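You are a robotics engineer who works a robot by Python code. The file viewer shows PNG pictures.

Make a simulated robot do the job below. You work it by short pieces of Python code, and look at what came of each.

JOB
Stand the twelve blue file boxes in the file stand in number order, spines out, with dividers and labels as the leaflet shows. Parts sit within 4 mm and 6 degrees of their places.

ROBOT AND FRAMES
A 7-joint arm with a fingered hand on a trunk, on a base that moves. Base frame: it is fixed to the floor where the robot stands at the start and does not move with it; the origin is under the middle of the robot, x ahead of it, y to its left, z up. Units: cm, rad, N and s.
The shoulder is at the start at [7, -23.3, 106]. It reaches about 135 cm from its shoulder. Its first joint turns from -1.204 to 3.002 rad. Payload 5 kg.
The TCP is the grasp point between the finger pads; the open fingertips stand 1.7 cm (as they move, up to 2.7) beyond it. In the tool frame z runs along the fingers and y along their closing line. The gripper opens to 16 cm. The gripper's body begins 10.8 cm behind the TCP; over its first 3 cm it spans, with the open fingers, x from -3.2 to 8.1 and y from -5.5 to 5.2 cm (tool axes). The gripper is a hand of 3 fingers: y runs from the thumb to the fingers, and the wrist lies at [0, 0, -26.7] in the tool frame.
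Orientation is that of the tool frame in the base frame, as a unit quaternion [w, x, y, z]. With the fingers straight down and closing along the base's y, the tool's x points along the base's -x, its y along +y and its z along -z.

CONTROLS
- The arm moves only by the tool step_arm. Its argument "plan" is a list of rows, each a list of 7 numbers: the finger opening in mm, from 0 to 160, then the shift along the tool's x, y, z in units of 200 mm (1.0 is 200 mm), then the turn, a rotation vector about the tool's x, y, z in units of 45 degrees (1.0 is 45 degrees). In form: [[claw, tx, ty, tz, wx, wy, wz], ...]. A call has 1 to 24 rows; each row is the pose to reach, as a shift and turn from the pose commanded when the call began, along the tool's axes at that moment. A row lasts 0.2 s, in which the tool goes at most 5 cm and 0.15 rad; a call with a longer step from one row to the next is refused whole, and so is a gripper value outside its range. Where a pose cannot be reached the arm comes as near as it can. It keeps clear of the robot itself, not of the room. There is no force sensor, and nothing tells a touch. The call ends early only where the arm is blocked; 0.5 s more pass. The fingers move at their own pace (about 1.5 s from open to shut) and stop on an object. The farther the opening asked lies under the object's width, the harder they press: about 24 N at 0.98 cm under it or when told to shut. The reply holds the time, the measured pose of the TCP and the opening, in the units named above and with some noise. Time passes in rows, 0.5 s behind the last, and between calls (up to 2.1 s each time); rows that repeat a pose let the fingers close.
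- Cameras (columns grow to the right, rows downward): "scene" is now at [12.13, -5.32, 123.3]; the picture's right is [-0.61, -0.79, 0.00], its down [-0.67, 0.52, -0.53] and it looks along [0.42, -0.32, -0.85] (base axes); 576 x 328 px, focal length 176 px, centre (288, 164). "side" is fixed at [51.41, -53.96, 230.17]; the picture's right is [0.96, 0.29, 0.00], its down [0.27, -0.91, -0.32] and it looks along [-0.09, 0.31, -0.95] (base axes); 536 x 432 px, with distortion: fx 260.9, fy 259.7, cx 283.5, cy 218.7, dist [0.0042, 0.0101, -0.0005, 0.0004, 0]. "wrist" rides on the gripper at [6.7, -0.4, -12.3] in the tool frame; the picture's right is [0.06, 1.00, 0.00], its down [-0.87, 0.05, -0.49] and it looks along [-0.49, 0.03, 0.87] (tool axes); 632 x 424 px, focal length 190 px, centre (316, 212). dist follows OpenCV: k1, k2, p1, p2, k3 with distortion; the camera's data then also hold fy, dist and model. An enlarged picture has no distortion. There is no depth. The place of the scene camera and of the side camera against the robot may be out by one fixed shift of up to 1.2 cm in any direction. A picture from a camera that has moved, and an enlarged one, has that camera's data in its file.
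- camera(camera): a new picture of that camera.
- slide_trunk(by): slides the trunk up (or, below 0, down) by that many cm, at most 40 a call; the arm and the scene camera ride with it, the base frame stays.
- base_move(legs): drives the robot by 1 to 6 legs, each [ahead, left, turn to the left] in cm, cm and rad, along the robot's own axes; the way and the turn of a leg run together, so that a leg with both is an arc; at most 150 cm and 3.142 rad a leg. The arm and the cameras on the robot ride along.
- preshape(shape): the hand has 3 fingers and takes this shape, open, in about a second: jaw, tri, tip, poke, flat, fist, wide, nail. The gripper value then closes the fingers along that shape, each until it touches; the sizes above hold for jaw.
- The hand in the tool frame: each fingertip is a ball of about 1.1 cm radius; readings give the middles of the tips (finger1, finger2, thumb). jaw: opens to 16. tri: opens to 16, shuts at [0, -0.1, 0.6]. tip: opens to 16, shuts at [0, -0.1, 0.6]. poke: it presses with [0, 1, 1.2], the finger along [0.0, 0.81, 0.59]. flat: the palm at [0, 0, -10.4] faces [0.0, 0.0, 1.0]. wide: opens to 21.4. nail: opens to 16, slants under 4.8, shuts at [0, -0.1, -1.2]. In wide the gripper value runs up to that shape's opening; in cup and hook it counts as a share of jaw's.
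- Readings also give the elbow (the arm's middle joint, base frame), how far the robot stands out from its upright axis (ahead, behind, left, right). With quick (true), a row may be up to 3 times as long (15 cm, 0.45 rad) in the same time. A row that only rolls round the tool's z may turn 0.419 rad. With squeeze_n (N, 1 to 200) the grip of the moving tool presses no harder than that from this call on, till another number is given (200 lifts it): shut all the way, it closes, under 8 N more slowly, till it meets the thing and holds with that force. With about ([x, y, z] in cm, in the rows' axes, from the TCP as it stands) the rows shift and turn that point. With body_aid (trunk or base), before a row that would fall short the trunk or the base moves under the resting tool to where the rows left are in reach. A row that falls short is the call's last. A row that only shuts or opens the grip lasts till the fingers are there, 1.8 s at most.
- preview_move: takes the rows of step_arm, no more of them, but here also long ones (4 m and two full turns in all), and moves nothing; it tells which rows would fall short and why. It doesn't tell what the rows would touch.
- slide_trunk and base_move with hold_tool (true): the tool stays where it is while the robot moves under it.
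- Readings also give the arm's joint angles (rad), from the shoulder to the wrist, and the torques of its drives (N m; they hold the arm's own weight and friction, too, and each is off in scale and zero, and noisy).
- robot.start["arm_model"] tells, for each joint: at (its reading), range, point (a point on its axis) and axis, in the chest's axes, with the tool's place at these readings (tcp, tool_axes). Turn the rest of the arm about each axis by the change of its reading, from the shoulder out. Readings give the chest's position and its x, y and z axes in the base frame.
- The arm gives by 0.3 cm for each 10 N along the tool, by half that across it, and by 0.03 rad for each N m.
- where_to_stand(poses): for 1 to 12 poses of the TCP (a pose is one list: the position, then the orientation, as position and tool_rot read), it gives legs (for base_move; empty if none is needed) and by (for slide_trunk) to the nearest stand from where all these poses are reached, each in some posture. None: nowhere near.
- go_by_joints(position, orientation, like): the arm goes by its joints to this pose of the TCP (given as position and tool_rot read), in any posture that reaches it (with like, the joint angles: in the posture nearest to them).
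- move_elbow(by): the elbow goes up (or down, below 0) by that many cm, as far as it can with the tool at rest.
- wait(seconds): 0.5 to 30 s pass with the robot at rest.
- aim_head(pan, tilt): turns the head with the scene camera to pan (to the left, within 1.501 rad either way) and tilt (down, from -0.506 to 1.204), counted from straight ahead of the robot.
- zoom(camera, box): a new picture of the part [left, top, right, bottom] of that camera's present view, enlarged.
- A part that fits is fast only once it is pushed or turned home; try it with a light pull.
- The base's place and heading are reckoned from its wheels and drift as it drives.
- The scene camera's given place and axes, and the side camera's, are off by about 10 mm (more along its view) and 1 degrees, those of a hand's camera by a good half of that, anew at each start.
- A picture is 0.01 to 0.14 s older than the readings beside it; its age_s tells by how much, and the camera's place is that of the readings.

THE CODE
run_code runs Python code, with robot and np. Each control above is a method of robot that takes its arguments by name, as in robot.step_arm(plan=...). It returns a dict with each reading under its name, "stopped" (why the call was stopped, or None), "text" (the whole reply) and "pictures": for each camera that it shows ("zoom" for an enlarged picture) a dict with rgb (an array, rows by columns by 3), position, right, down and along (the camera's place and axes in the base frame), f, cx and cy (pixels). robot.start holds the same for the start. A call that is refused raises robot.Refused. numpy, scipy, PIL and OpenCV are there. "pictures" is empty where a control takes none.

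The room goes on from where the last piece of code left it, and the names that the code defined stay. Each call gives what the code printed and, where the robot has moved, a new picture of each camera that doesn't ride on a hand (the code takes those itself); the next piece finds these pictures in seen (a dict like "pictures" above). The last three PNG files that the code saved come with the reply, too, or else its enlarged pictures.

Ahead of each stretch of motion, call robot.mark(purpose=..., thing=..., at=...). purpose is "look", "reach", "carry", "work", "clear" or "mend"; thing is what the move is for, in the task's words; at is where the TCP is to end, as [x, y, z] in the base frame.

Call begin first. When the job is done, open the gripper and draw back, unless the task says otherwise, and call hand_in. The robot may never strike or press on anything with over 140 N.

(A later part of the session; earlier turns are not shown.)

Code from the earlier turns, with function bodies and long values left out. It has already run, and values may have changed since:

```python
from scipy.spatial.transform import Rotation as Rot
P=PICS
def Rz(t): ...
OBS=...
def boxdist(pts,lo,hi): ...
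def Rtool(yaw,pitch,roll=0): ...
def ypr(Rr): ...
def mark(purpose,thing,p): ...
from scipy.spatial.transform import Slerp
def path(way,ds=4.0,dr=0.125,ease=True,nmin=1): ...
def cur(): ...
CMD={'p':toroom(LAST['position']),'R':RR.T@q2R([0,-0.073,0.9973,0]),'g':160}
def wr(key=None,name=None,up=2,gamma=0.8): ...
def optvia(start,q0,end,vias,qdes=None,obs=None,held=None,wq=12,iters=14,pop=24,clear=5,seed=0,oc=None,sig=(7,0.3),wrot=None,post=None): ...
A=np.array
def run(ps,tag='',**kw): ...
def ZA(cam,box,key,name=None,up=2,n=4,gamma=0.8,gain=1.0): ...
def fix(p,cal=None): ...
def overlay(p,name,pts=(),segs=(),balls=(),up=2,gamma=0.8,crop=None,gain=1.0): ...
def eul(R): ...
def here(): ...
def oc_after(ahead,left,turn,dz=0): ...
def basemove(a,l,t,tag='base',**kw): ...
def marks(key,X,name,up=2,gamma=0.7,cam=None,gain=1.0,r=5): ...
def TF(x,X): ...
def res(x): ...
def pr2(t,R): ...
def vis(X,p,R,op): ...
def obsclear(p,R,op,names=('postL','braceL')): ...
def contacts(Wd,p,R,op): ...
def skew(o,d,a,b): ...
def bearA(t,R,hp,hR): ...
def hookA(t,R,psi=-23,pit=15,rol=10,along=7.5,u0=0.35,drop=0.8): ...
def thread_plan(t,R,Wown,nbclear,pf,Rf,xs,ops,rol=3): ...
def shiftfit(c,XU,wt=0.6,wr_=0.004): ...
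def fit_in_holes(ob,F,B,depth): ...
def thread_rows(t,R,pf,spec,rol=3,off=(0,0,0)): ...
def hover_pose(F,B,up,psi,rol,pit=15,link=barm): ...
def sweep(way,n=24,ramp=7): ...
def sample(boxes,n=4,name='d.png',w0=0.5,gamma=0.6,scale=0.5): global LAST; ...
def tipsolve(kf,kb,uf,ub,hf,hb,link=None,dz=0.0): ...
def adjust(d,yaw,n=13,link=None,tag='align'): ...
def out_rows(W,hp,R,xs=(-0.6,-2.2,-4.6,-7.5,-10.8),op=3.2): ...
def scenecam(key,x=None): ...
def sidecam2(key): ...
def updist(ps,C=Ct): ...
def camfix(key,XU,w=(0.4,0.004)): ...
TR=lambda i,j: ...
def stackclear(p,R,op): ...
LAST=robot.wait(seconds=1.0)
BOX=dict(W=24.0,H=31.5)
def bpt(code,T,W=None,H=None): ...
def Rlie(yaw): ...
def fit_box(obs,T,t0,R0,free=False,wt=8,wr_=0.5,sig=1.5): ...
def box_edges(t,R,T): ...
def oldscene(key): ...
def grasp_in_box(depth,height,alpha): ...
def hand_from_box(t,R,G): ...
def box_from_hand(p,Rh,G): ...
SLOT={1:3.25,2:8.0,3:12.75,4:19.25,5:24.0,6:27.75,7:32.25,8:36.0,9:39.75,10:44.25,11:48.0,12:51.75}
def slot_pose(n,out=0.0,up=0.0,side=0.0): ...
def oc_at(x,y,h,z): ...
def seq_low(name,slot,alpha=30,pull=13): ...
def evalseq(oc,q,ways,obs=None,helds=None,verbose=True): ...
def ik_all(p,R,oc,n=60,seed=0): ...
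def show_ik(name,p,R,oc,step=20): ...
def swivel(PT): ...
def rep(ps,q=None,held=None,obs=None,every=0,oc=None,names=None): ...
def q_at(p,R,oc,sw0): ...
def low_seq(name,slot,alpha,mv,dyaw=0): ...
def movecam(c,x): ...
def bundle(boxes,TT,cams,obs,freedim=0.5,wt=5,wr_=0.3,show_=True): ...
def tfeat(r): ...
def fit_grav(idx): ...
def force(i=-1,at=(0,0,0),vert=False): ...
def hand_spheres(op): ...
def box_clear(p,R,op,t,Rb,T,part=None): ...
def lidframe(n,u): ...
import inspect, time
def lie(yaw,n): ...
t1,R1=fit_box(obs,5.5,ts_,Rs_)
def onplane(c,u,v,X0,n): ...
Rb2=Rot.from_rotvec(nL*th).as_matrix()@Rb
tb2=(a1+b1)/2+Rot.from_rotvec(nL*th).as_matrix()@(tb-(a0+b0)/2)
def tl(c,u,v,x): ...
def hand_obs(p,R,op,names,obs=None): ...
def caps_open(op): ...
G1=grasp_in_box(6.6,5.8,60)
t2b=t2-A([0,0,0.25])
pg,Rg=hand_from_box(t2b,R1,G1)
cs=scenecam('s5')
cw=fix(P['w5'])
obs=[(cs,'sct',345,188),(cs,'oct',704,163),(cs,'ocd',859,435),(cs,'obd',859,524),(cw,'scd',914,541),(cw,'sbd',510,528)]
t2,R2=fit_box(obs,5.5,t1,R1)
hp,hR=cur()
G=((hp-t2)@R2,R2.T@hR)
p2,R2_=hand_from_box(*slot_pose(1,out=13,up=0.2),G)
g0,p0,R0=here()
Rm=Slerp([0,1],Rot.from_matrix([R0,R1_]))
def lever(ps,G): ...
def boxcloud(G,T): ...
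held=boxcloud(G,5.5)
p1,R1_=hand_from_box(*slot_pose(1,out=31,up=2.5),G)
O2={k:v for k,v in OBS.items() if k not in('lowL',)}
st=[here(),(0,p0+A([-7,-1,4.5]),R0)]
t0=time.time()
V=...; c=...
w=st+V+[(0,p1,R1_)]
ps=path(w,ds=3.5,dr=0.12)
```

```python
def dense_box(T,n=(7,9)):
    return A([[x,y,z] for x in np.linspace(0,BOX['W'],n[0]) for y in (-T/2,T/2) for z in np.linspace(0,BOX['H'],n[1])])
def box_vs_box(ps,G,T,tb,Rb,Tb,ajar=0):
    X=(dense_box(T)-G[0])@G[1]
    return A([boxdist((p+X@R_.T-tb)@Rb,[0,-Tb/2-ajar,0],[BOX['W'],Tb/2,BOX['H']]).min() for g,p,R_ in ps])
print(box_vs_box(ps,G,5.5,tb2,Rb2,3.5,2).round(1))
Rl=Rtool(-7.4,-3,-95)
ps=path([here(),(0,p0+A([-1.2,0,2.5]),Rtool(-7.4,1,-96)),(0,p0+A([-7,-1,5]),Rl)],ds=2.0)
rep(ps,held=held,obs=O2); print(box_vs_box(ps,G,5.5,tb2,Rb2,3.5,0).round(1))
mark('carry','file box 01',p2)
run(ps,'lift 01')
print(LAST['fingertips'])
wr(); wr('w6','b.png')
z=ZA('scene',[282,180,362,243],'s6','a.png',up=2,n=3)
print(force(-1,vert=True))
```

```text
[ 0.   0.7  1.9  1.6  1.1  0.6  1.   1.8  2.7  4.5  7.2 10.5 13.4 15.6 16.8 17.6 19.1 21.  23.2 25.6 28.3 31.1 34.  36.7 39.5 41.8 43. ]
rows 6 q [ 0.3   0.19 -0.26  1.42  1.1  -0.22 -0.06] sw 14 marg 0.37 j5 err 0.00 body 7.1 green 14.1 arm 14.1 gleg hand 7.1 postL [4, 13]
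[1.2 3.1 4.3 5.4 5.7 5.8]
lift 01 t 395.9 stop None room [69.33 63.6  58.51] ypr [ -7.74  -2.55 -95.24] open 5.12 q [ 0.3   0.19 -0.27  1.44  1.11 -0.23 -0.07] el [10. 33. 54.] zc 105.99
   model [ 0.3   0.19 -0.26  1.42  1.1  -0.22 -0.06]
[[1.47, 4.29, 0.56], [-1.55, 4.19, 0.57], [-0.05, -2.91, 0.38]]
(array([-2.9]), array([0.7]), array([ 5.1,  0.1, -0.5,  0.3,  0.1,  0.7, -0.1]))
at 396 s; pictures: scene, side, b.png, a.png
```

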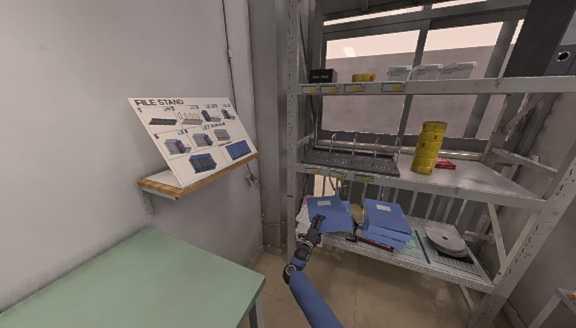

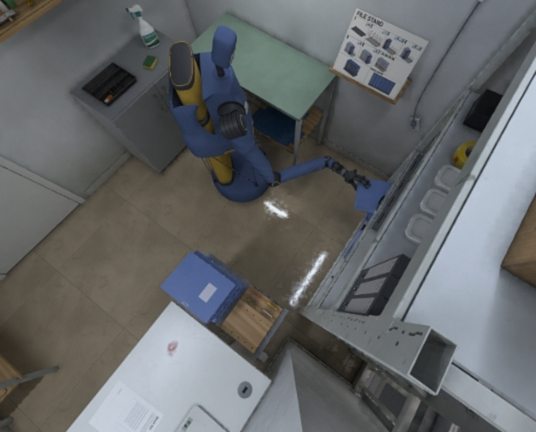

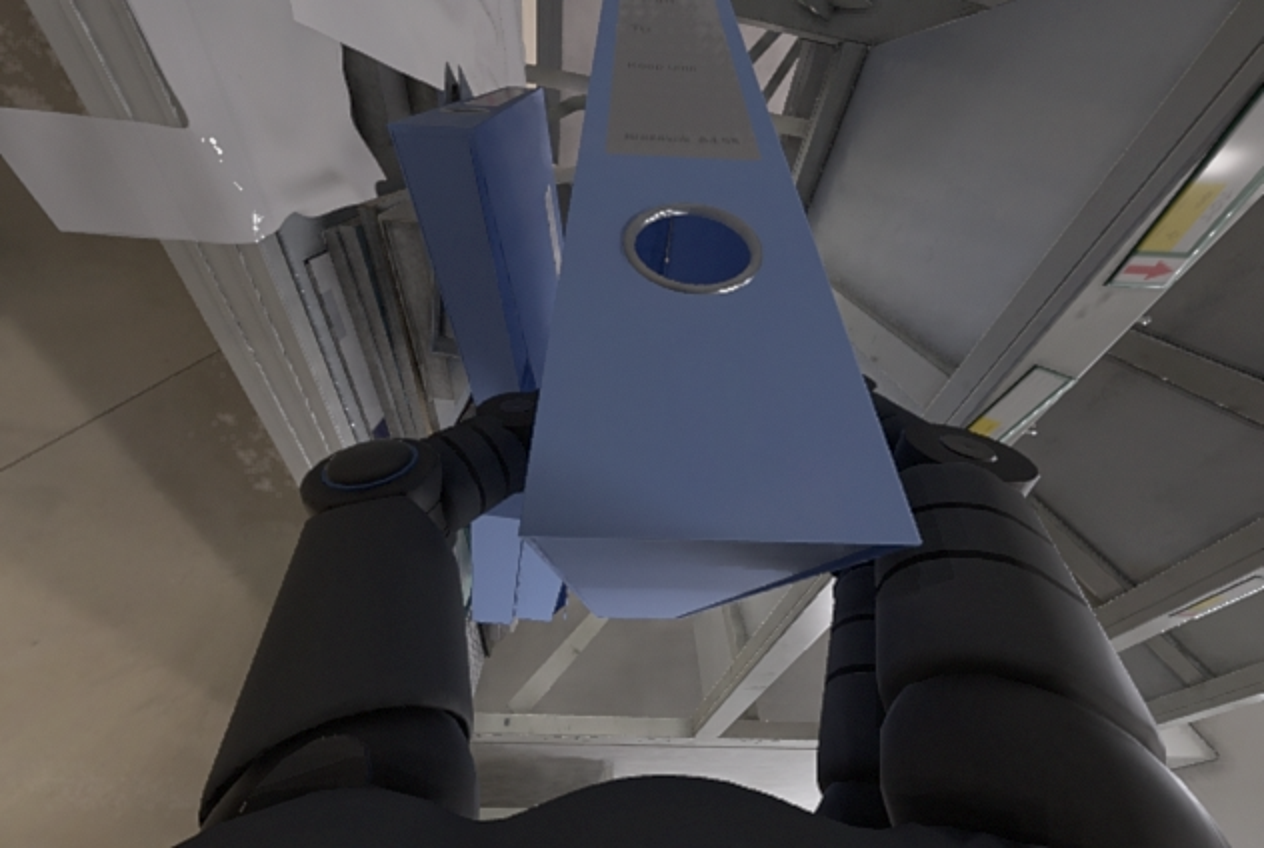

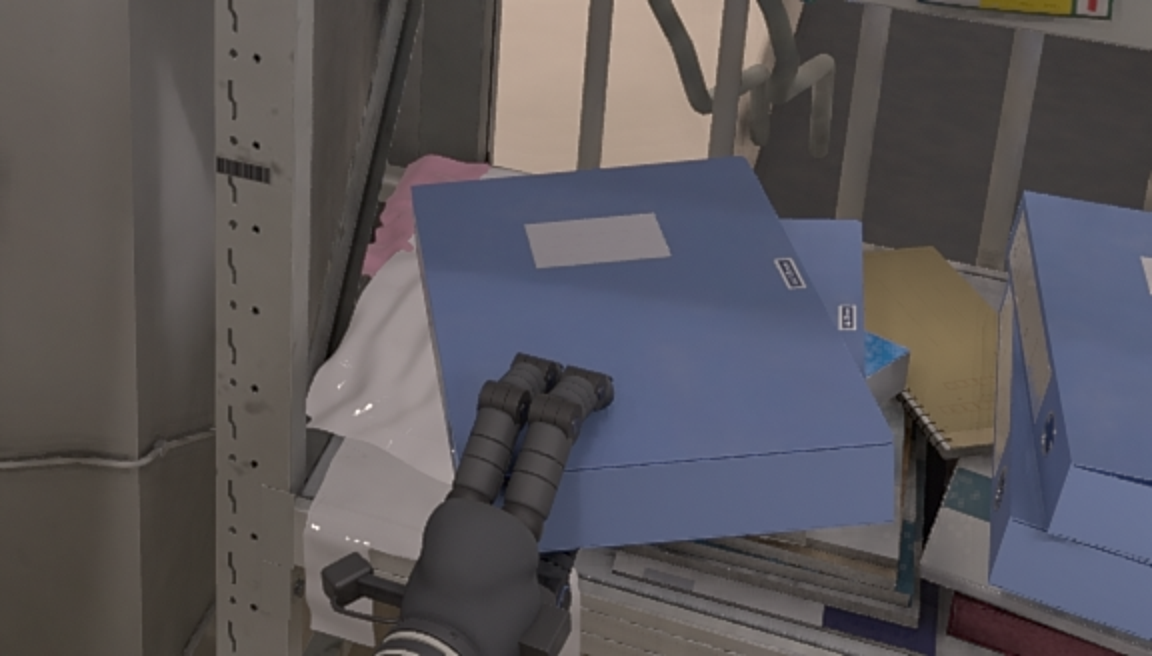

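```python
O2['LB']=([79.5,46,41],[114,75,54.5])
w=[here(),(0,A([59.5,60.5,60]),Rtool(-2,-17,-64)),(0,A([50,70,72]),Rtool(9,-50,-33)),(0,p1,R1_)]
ps,qk=sweep(w,n=24,ramp=4); rep(ps,held=held,obs=O2,names=['mid','postL','LB','lowR','tray']); print(lever(ps,G).round(1),qk)
```

```text
sweep: max step 3.9 0.146
rows 24 q [ 0.56  0.15 -0.25  1.44  0.8   0.59  1.41] sw 11 marg 0.37 j5 err 0.01 body 6.3 green 7.5 arm 7.5 gleg hand 1.2 LB [0, 19]
    {'mid': 2.3, 'postL': 4.4, 'LB': 1.2, 'lowR': 9.1, 'tray': 4.3}
[1.  0.6 0.2 1.4 2.7 3.9 4.8 5.3 5.6 5.8 5.9 5.8 5.6 5.6 5.6 5.6 5.6 5.5 5.5 5.4 5.3 5.2 5.2 5.2] False
at 396 s; pictures: none, as the robot has not moved
```

```python
mark('carry','file box 01',p2)
run(ps,'carry 01')
print(LAST['fingertips'])
wr(); wr('w7','b.png')
z=ZA('scene',[270,95,410,200],'s7','a.png',up=2,n=3)
print(force(-1,vert=True))
```

```text
carry 01 t 401.2 stop None room [ 62.24  78.58 100.5 ] ypr [  0.26 -59.43   1.04] open 5.06 q [ 0.56  0.15 -0.25  1.46  0.8   0.58  1.39] el [17. 44. 61.] zc 105.89
   model [ 0.56  0.15 -0.25  1.44  0.8   0.59  1.41]
[[1.47, 4.29, 0.56], [-1.55, 4.19, 0.57], [-0.05, -2.91, 0.38]]
(array([-2.6]), array([1.]), array([ 1.6, -0.2,  0.2,  1.7, -0.2,  0.4, -0.1]))
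at 401 s; pictures: scene, side, b.png, a.png
```

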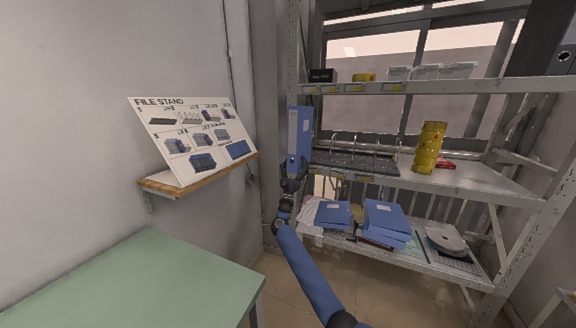

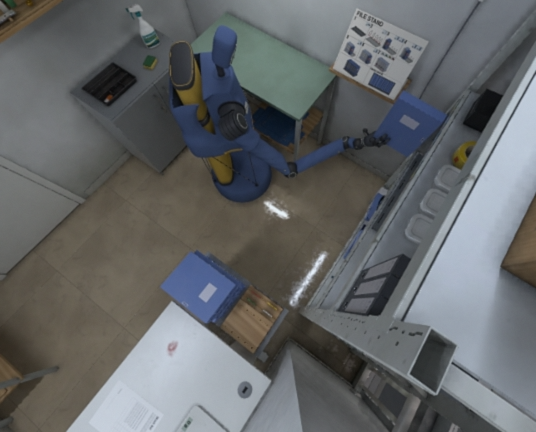

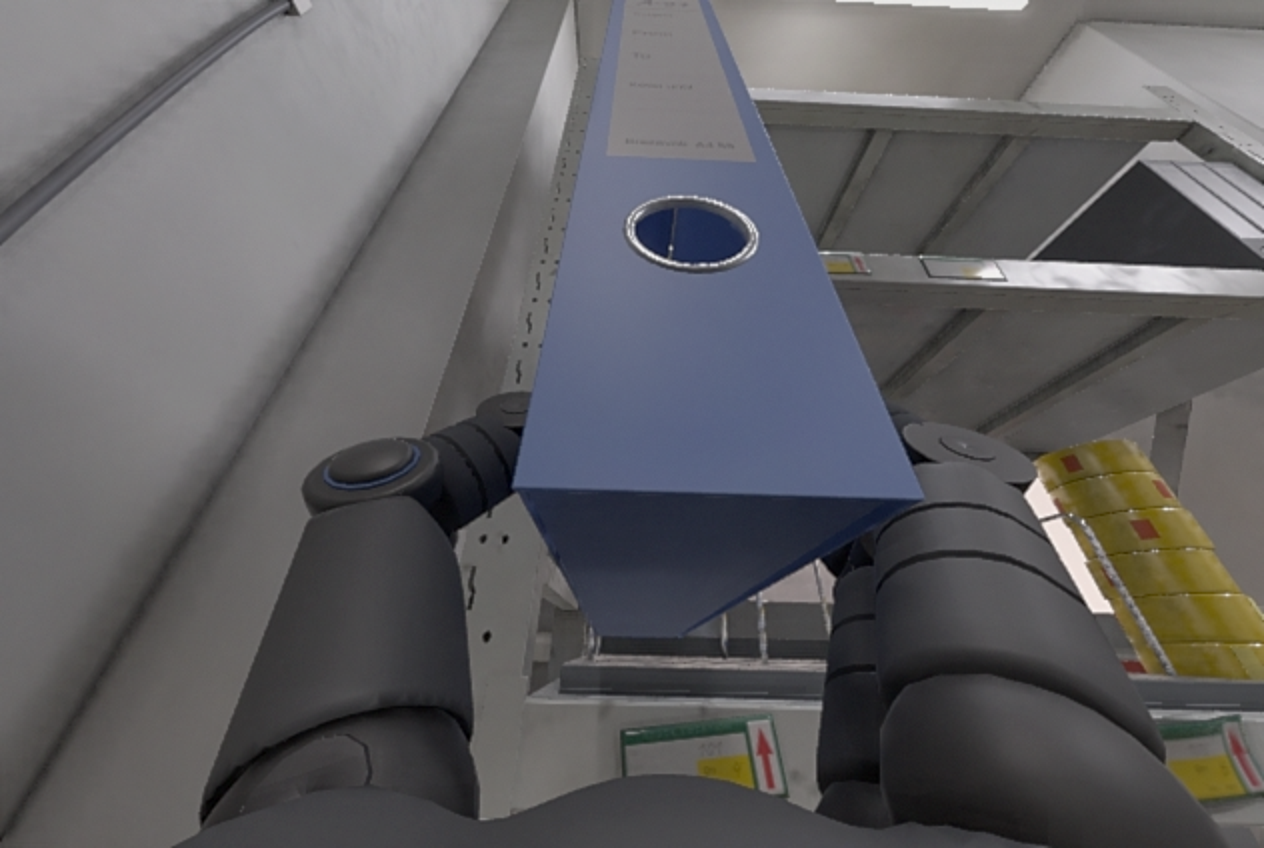

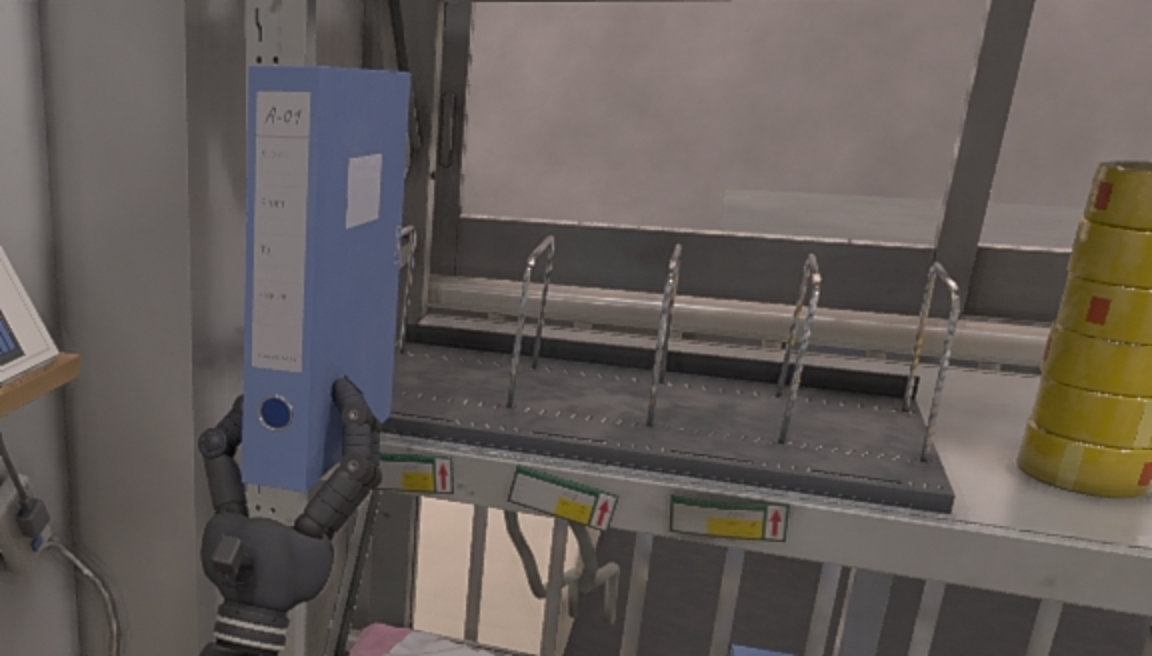

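```python
cs=scenecam('s7'); cw=fix(P['w7'])
hp,hR=cur(); tt,Rt=box_from_hand(hp,hR,G)
obs=[(cs,'sbt',250,66),(cs,'sct',319,66),(cs,'oct',410,72),(cs,'sbd',243,482),(cs,'scd',307,491),(cs,'ocd',391,416),(cw,'scd',923,498),(cw,'sbd',513,487),(cw,'obd',598,633),(cw,'ocd',684,635)]
t3,R3=fit_box(obs,5.5,tt,Rt)
G2=((hp-t3)@R3,R3.T@hR); print('G',G2[0], ypr(G2[1])); print('box ypr',eul(R3) if callable(eul) else '')
t3w,R3w=fit_box(obs[6:],5.5,tt,Rt); G2w=((hp-t3w)@R3w,R3w.T@hR); print('G wrist only',G2w[0], ypr(G2w[1]),eul(R3w))
wr('w8','b.png')
overlay(cs,'a.png',segs=box_edges(t3,R3,5.5),pts=[A(x) for x in [(90.85,81.9,92),(90.95,65.9,92),(90.95,51.8,92),(91.15,39.9,92),(91.2,27.8,92)]])
```

```text
t [55.16 77.84 95.19] len yaw -11.0 len slope 86.9 width slope -3.1 dims [-0.  0.  0.] res 6.4
G [6.79 0.81 5.67] [  1.55 -62.48  -0.28]
box ypr [-0.12  3.07  0.59]
t [55.1  77.87 95.17] len yaw 9.4 len slope 87.2 width slope -2.7 dims [-0.  0.  0.] res 1.1
G wrist only [6.88 0.69 5.67] [ -0.37 -62.16   1.98] [-0.2   2.73 -0.46]
at 401 s; pictures: b.png, a.png
```

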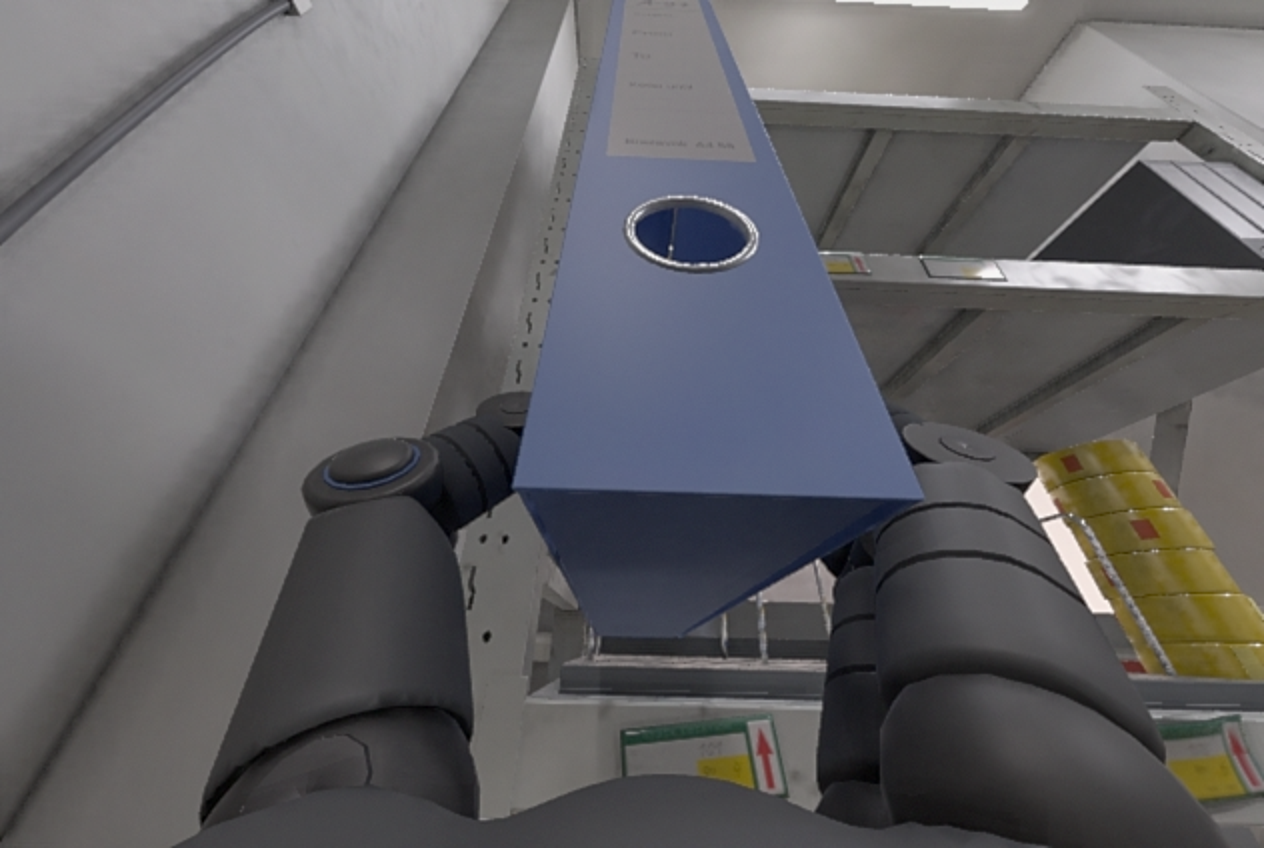

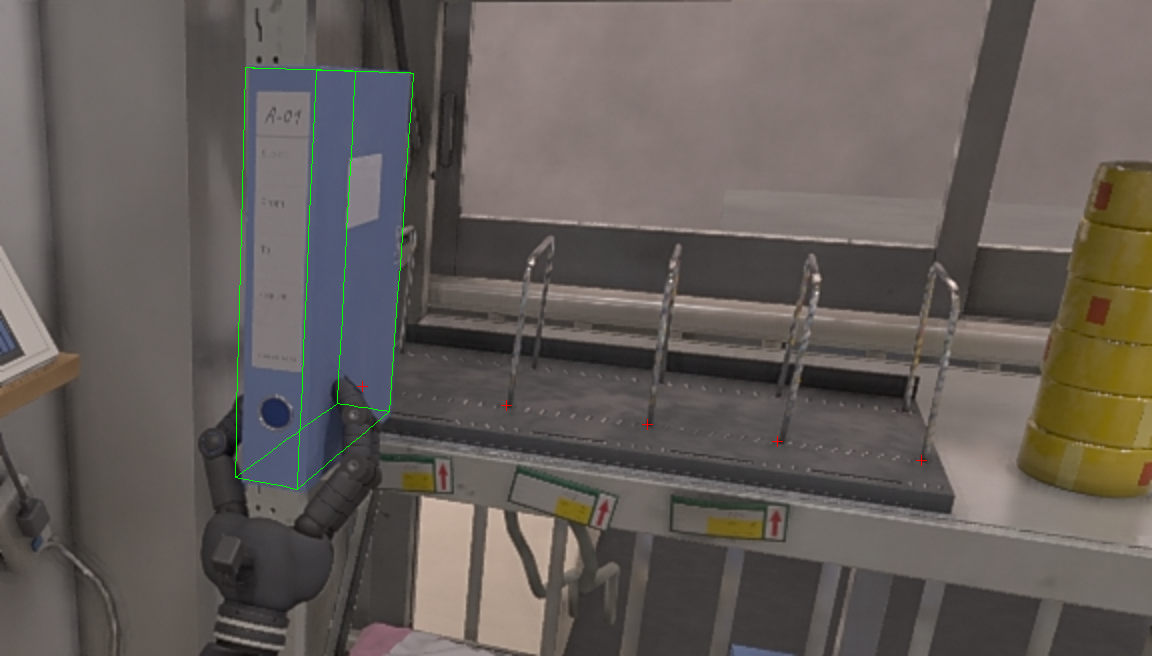

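```python
z=ZA('wrist',[260,280,420,380],'z1','b.png',up=2,n=3,gamma=0.7)
cz=fix(P['z1'])
HF=A([(90.85,81.9,92),(90.95,65.9,92),(90.95,51.8,92),(91.15,39.9,92),(91.2,27.8,92)])
HB=HF+A([15,0.2,0])
overlay(cz,'a.png',pts=list(HF)+list(HB)+[A([83,83.15,92]),A([83,83.15,90.3])],segs=box_edges(t3w,R3w,5.5),gamma=0.7)
print(cz['position'])
```

```text
[50.28 79.11 93.37]
at 401 s; pictures: b.png, a.png
```

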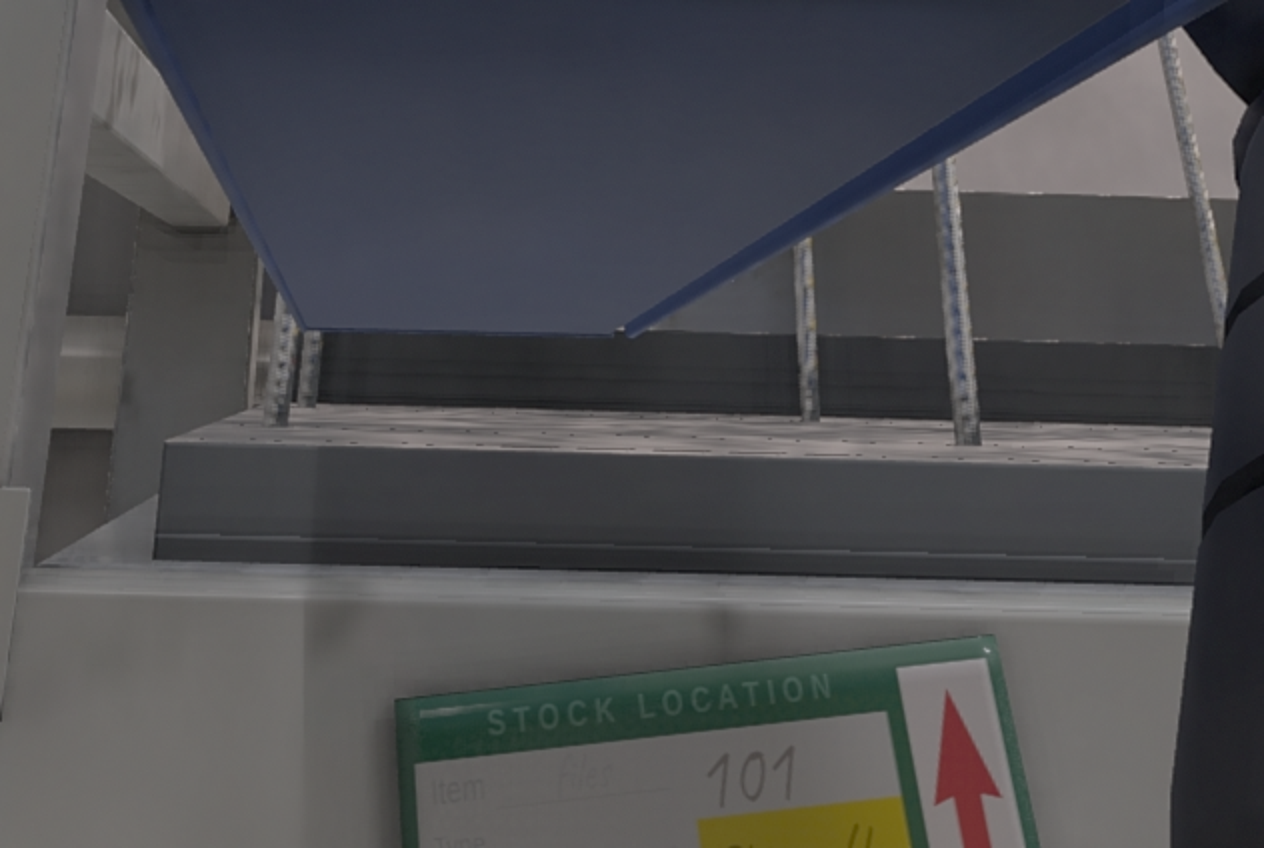

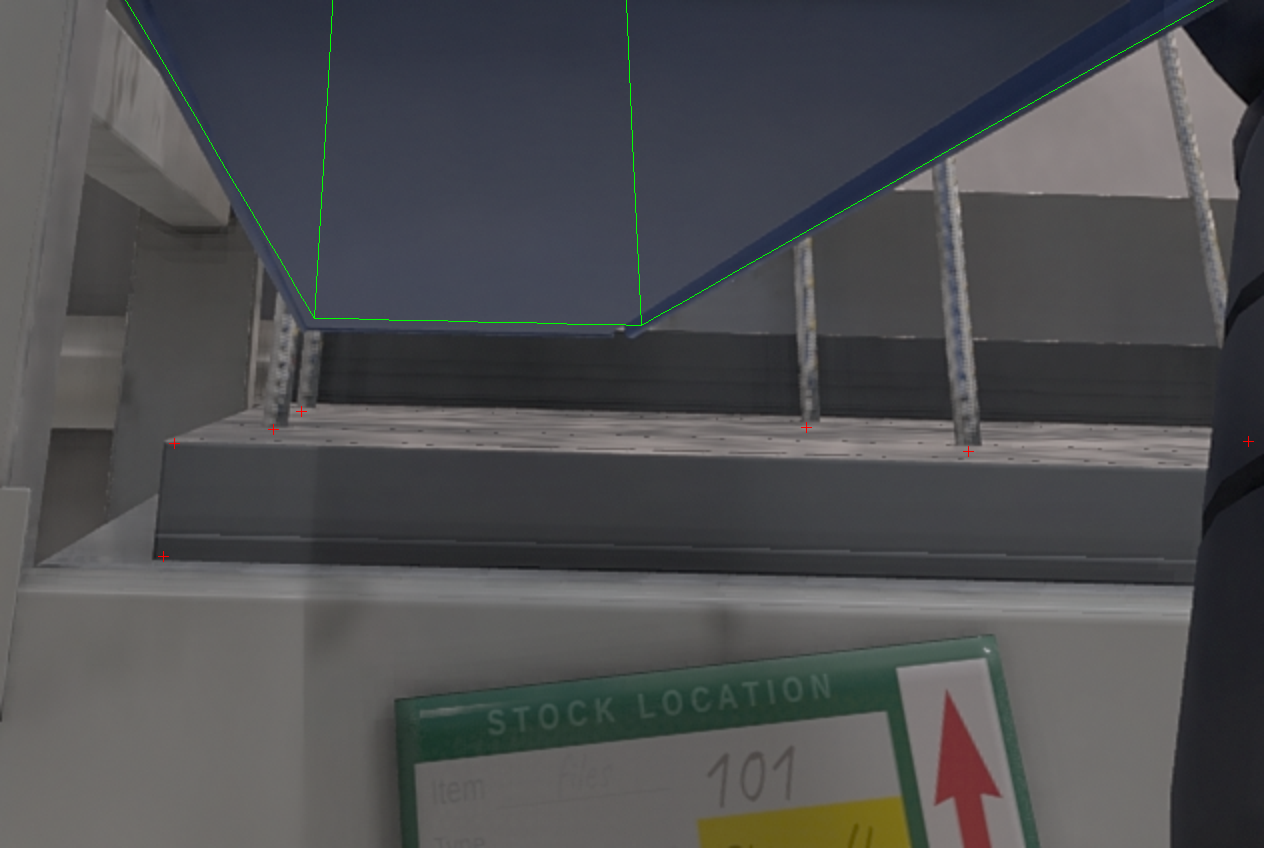

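```python
ST=dict(o=A([90.85,81.87,92.05]),yaw=np.radians(0.5))
def slot_pose(n,out=0.0,up=0.0,side=0.0,pitch=0.0,yaw=0.0):
    R=Rz(ST['yaw']); return ST['o']+R@A([19.66-BOX['W']-out,-SLOT[n]+side,up]),R@Rot.from_euler('ZY',[yaw,pitch],degrees=True).as_matrix()
obs=[(cw,'scd',923,498),(cw,'sbd',513,487),(cz,'obd',303,330),(cz,'ocd',630,336),(cs,'sbt',250-5,66-4),(cs,'sct',319-5,66-4)]
t3w,R3w=fit_box(obs[:4],5.5,tt,Rt); G=((hp-t3w)@R3w,R3w.T@hR); print('G',G[0], ypr(G[1]),eul(R3w))
H=lambda **k:(0,)+hand_from_box(*slot_pose(1,**k),G)
w=[here(),H(out=23,side=-1.4,up=1.8),H(out=16,side=-1.4,up=1.1),H(out=13.3,side=-0.5,up=0.6),H(out=13,side=0,up=0.25)]
ps=path(w,ds=2.0)+[H(out=13,side=0,up=0.0)]
held=boxcloud(G,5.5)
rep(ps,held=None,obs=O2); print(hand_obs(ps[-1][1],ps[-1][2],7.2,['mid','tray','postL','d1']), ps[-1][1], ypr(ps[-1][2]))
mark('carry','file box 01',ps[-1][1])
run(ps,'set 01')
wr(); wr('w8','b.png')
z=ZA('scene',[270,95,410,200],'s8','a.png',up=2,n=3)
print(force(-1,vert=True))
```

```text
t [55.09 77.86 95.16] len yaw 12.5 len slope 86.8 width slope -3.1 dims [ 0.  0. -0.] res 0.4
G [6.85 0.62 5.73] [ -1.31 -62.55   2.51] [ 0.27  3.13 -0.67]
rows 12 q [ 0.87  0.13 -0.03  0.8   0.73  0.95  1.65] sw -4 marg 0.53 j2 err 0.00 body 7.4 green 13.0 arm 8.2 postL hand 0.6 mid [10, 4]
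{'mid': 0.3, 'tray': 1.9, 'postL': -0.1, 'd1': 8.9} [80.38 79.15 97.78] [ -0.81 -62.55   2.51]
set 01 t 404.1 stop None room [80.47 78.97 97.87] ypr [ -0.45 -62.59   1.99] open 5.04 q [ 0.85  0.13 -0.03  0.83  0.71  0.94  1.62] el [25. 52. 72.] zc 105.93
   model [ 0.87  0.13 -0.03  0.8   0.73  0.95  1.65]
(array([2.2]), array([1.]), array([-0.9, -0.3, -0.8, -2. , -0.1, -0.4, -0.3]))
at 404 s; pictures: scene, side, b.png, a.png
```

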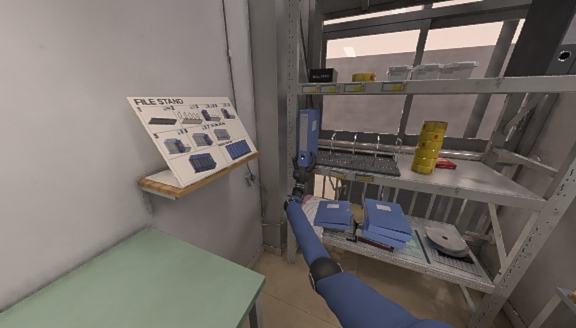

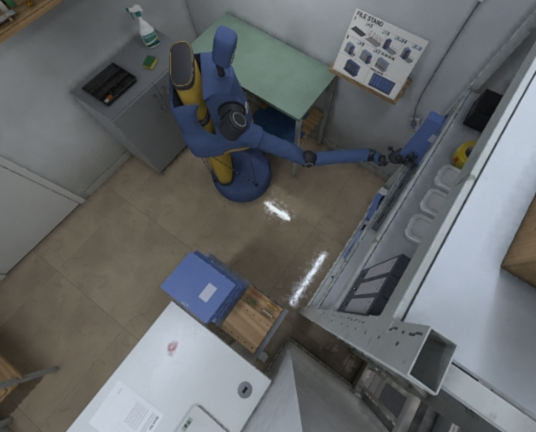

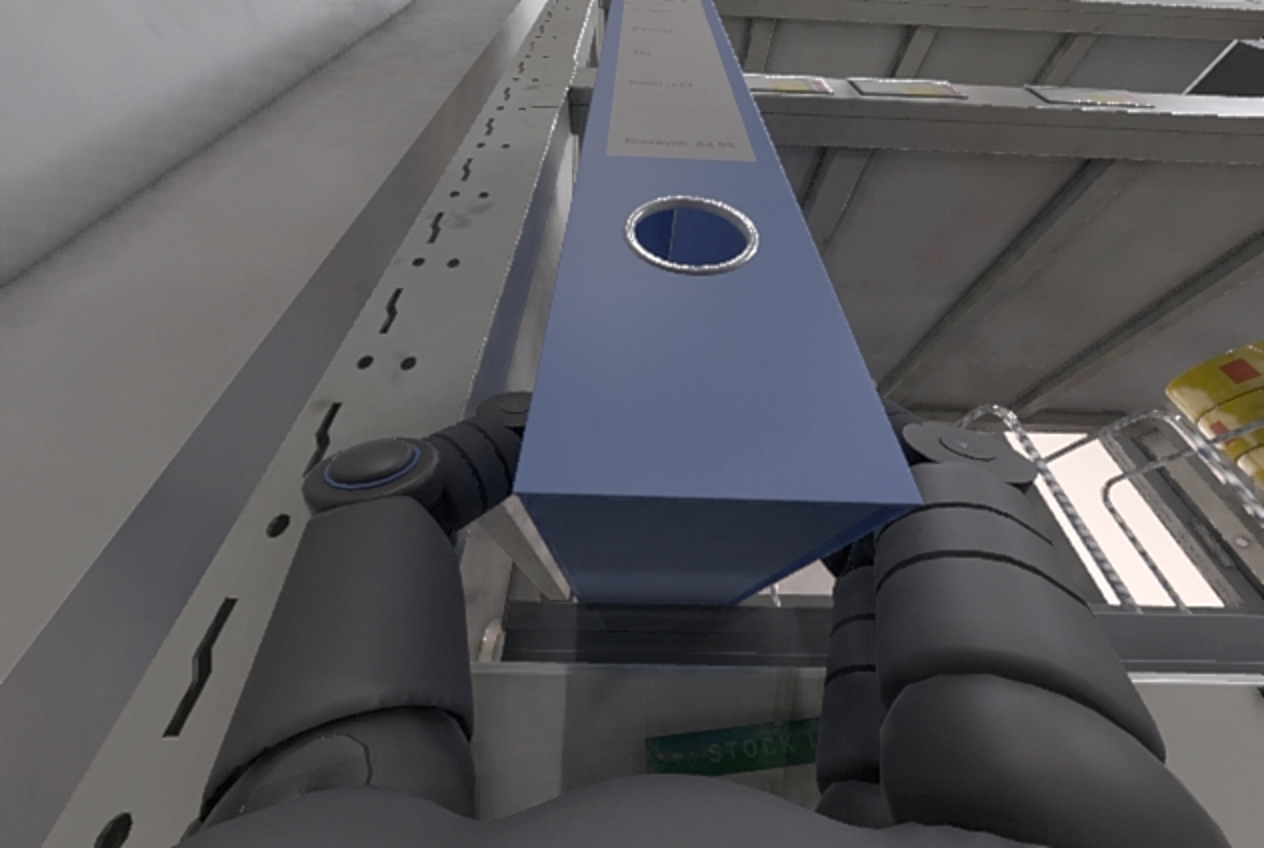

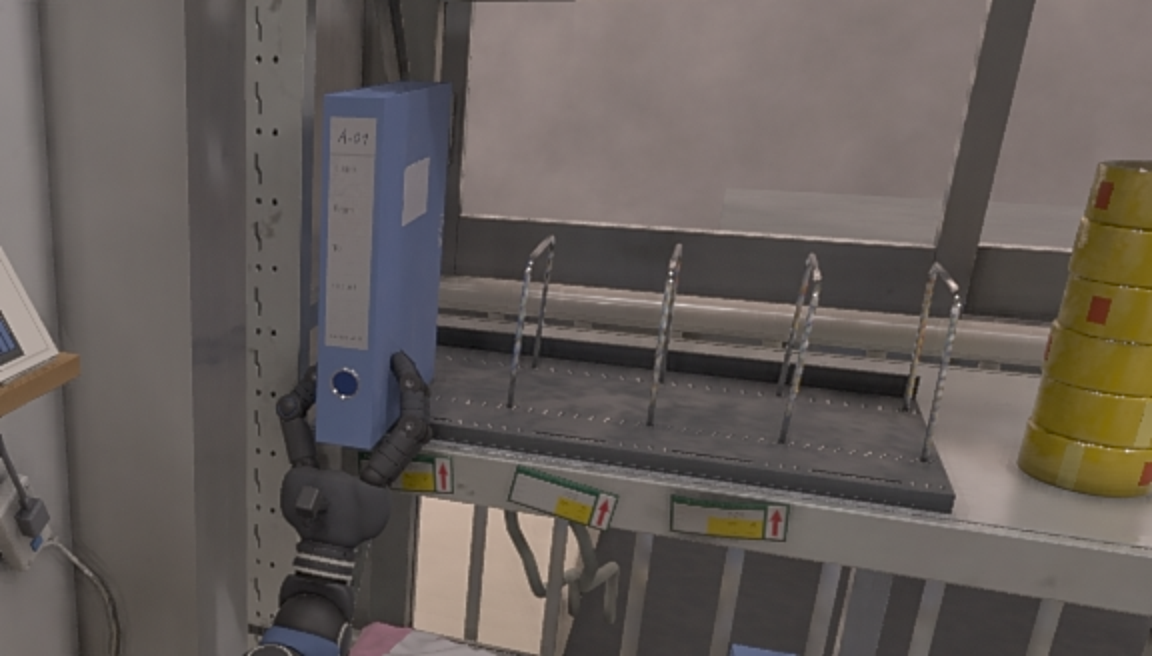

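```python
cw=fix(P['w8']); hp,hR=cur()
tt,Rt=box_from_hand(hp,hR,G)
t4,R4=fit_box([(cw,'scd',922,503),(cw,'sbd',514,492)],5.5,tt,Rt,wt=0.3,wr_=0.01); print(t4,eul(R4), slot_pose(1,13)[0])
overlay(cw,'b.png',segs=[(A([80.4,85.4,90]),A([80.4,85.4,133])),(A([85,85.4,90]),A([85,85.4,133])),(A([82.95,83.2,92.05]),A([83.2,50,92.05])),(A([80.3,85.4,90.4]),A([80.5,50,90.4]))]+box_edges(t4,R4,5.5))
for u,v in [(692,196),(692,274),(690,158)]: print((onplane(cw,u,v,t4,R4[:,0])-t4)@R4)
for op in (0,1,1.5):
  for sd in (0,-0.6):
    p_=slot_pose(1,out=1.7,up=10.5,side=sd)[0]; print(op,sd,hand_obs(p_,Rtool(0.5,0,0),op,['mid','tray','postL','braceL']))
```

```text
t [73.74 78.26 91.94] len yaw 102.3 len slope 89.8 width slope 0.0 dims [ 0.  0. -0.] res 0.1
[73.74 78.26 91.94] [ 0.42 -0.04 -0.2 ] [73.54 78.47 92.05]
[-0.   -0.2   8.02]
[0.   0.03 4.85]
[ 0.   -0.3  10.14]
0 0 {'mid': 9.3, 'tray': 7.7, 'postL': 0.6, 'braceL': 3.3}
0 -0.6 {'mid': 9.3, 'tray': 7.7, 'postL': 1.1, 'braceL': 3.8}
1 0 {'mid': 9.3, 'tray': 7.7, 'postL': 0.3, 'braceL': 3.1}
1 -0.6 {'mid': 9.3, 'tray': 7.7, 'postL': 0.9, 'braceL': 3.5}
1.5 0 {'mid': 9.3, 'tray': 7.7, 'postL': 0.3, 'braceL': 2.9}
1.5 -0.6 {'mid': 9.3, 'tray': 7.7, 'postL': 0.7, 'braceL': 3.4}
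at 404 s; pictures: b.png
```

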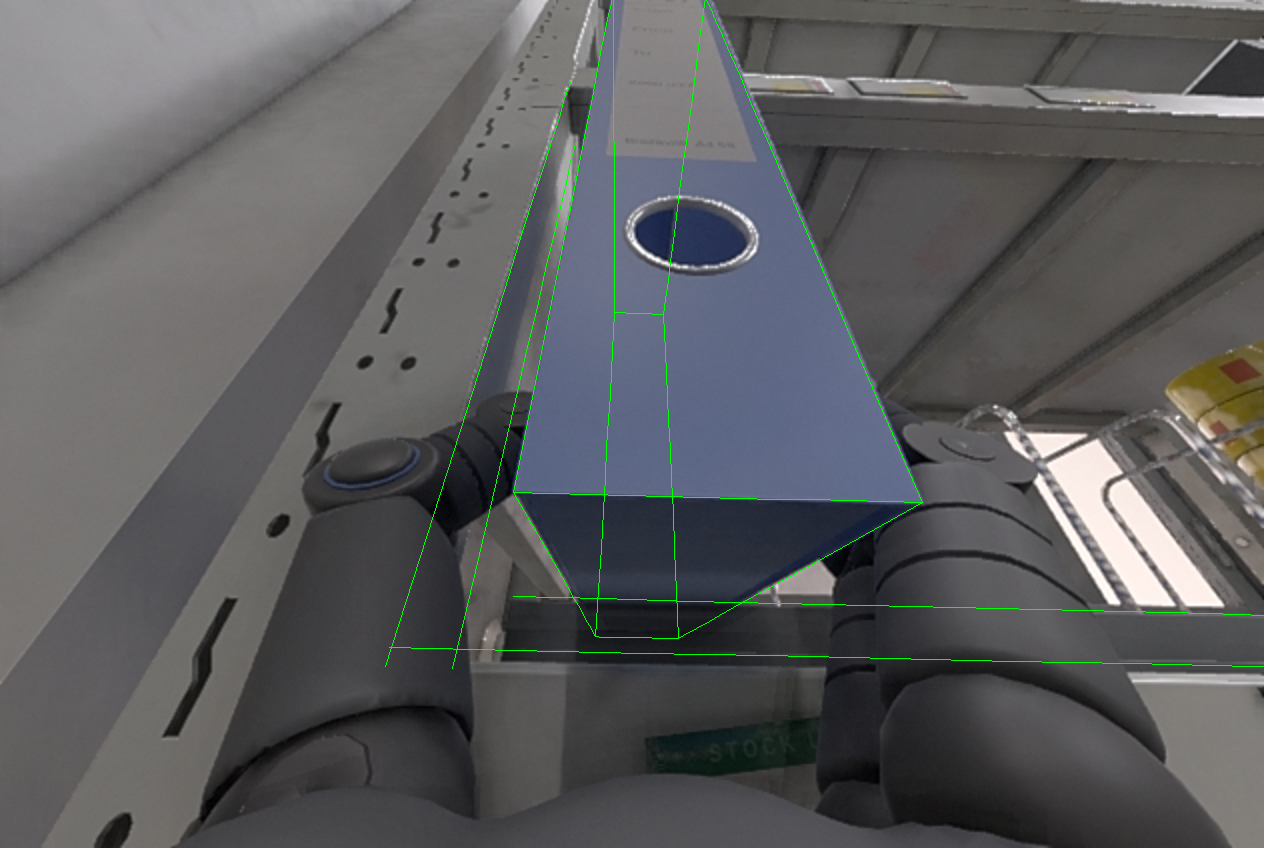

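```python
def release_to_push(tb_,Rb_,T,G,h=10.8,side=0.0,op=None,gap=1.5,opp=10):
    g0,p0,R0=here(); op=op or T*10+15; off=-G[0][1]*Rb_[:,1]
    Rp=Rb_@Rtool(0,0,0); pp=tb_+Rb_@A([-1.7-gap,side,h])
    Rm=Slerp([0,1],Rot.from_matrix([R0,Rp]))
    ps=[(op-6,p0,R0),(op,p0+off-Rb_[:,0]*1.0,R0)]
    w=[ps[-1],(op,tb_+Rb_@A([0.5,0,G[0][2]+1.5]),Rm(0.2).as_matrix()),(op,tb_+Rb_@A([-3.2,side/2,(G[0][2]+h)/2+1]),Rm(0.45).as_matrix()),(opp,tb_+Rb_@A([-4.2,side,h-0.4]),Rm(0.8).as_matrix()),(opp,pp,Rp)]
    return ps+path(w,ds=3,dr=0.135,ease=(False,True))
ps=release_to_push(t4,R4,5.5,G,side=-0.3)
rep(ps,obs=O2,every=2)
print([box_clear(p[1],p[2],p[0]/10,t4,R4,5.5) for p in ps])
print([hand_obs(p[1],p[2],p[0]/10,['mid','postL']) for p in ps[:4]], [round(p[0]) for p in ps])
```

```text
rows 12 q [ 0.78 -0.08 -0.05  1.68  1.05 -0.52  0.81] sw -9 marg 0.32 j2 err 0.04 body 5.2 green 3.4 arm 3.4 gleg hand 0.6 mid [0, 4]
    [80. 79. 98.] [ -1. -63.   3.] [ 0.87  0.12 -0.02  0.8   0.71  0.96  1.63] [26. 53. 73.] -4
    [77. 78. 98.] [ -0. -57.   2.] [ 0.74  0.14 -0.11  1.07  0.74  0.7   1.56] [22. 48. 66.] 4
    [ 72.  78. 100.] [  0. -43.   1.] [ 0.63  0.13 -0.17  1.4   0.76  0.3   1.39] [19. 46. 63.] 7
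    [ 70.  78. 102.] [  0. -29.   1.] [ 0.62  0.08 -0.15  1.59  0.79 -0.03  1.22] [17. 48. 62.] 3
    [ 70.  78. 102.] [  0. -15.   0.] [ 0.66 -0.   -0.12  1.68  0.88 -0.29  1.04] [15. 53. 64.] -1
    [ 70.  78. 103.] [ 0. -3. -0.] [ 0.75 -0.07 -0.06  1.69  1.01 -0.49  0.86] [15. 58. 67.] -7
[-0.41, 0.52, 0.62, 0.72, 0.8, 1.44, 1.56, 1.77, 2.03, 2.08, 1.7, 1.43]
[{'mid': 0.3, 'postL': -0.0}, {'mid': 1.1, 'postL': 1.1}, {'mid': 4.3, 'postL': 3.0}, {'mid': 7.3, 'postL': 5.2}] [64, 70, 70, 70, 70, 70, 56, 37, 18, 10, 10, 10]
at 404 s; pictures: none, as the robot has not moved
```

```python
mark('reach','file box 01',ps[-1][1])
run(ps,'release 01')
print(LAST['fingertips'])
wr(); wr('w9','b.png')
z=ZA('scene',[270,95,410,200],'s9','a.png',up=2,n=3)
```

```text
release 01 t 408.4 stop None room [ 70.53  78.04 102.68] ypr [ 0.42 -0.31 -0.44] open 1.19 q [ 0.78 -0.08 -0.05  1.69  1.05 -0.53  0.81] el [16. 59. 69.] zc 105.91
   model [ 0.78 -0.08 -0.05  1.68  1.05 -0.52  0.81]
[[1.5, 1.6, 0.47], [-1.41, 1.48, 0.56], [0.03, -1.48, 0.43]]
at 408 s; pictures: scene, side, b.png, a.png
```

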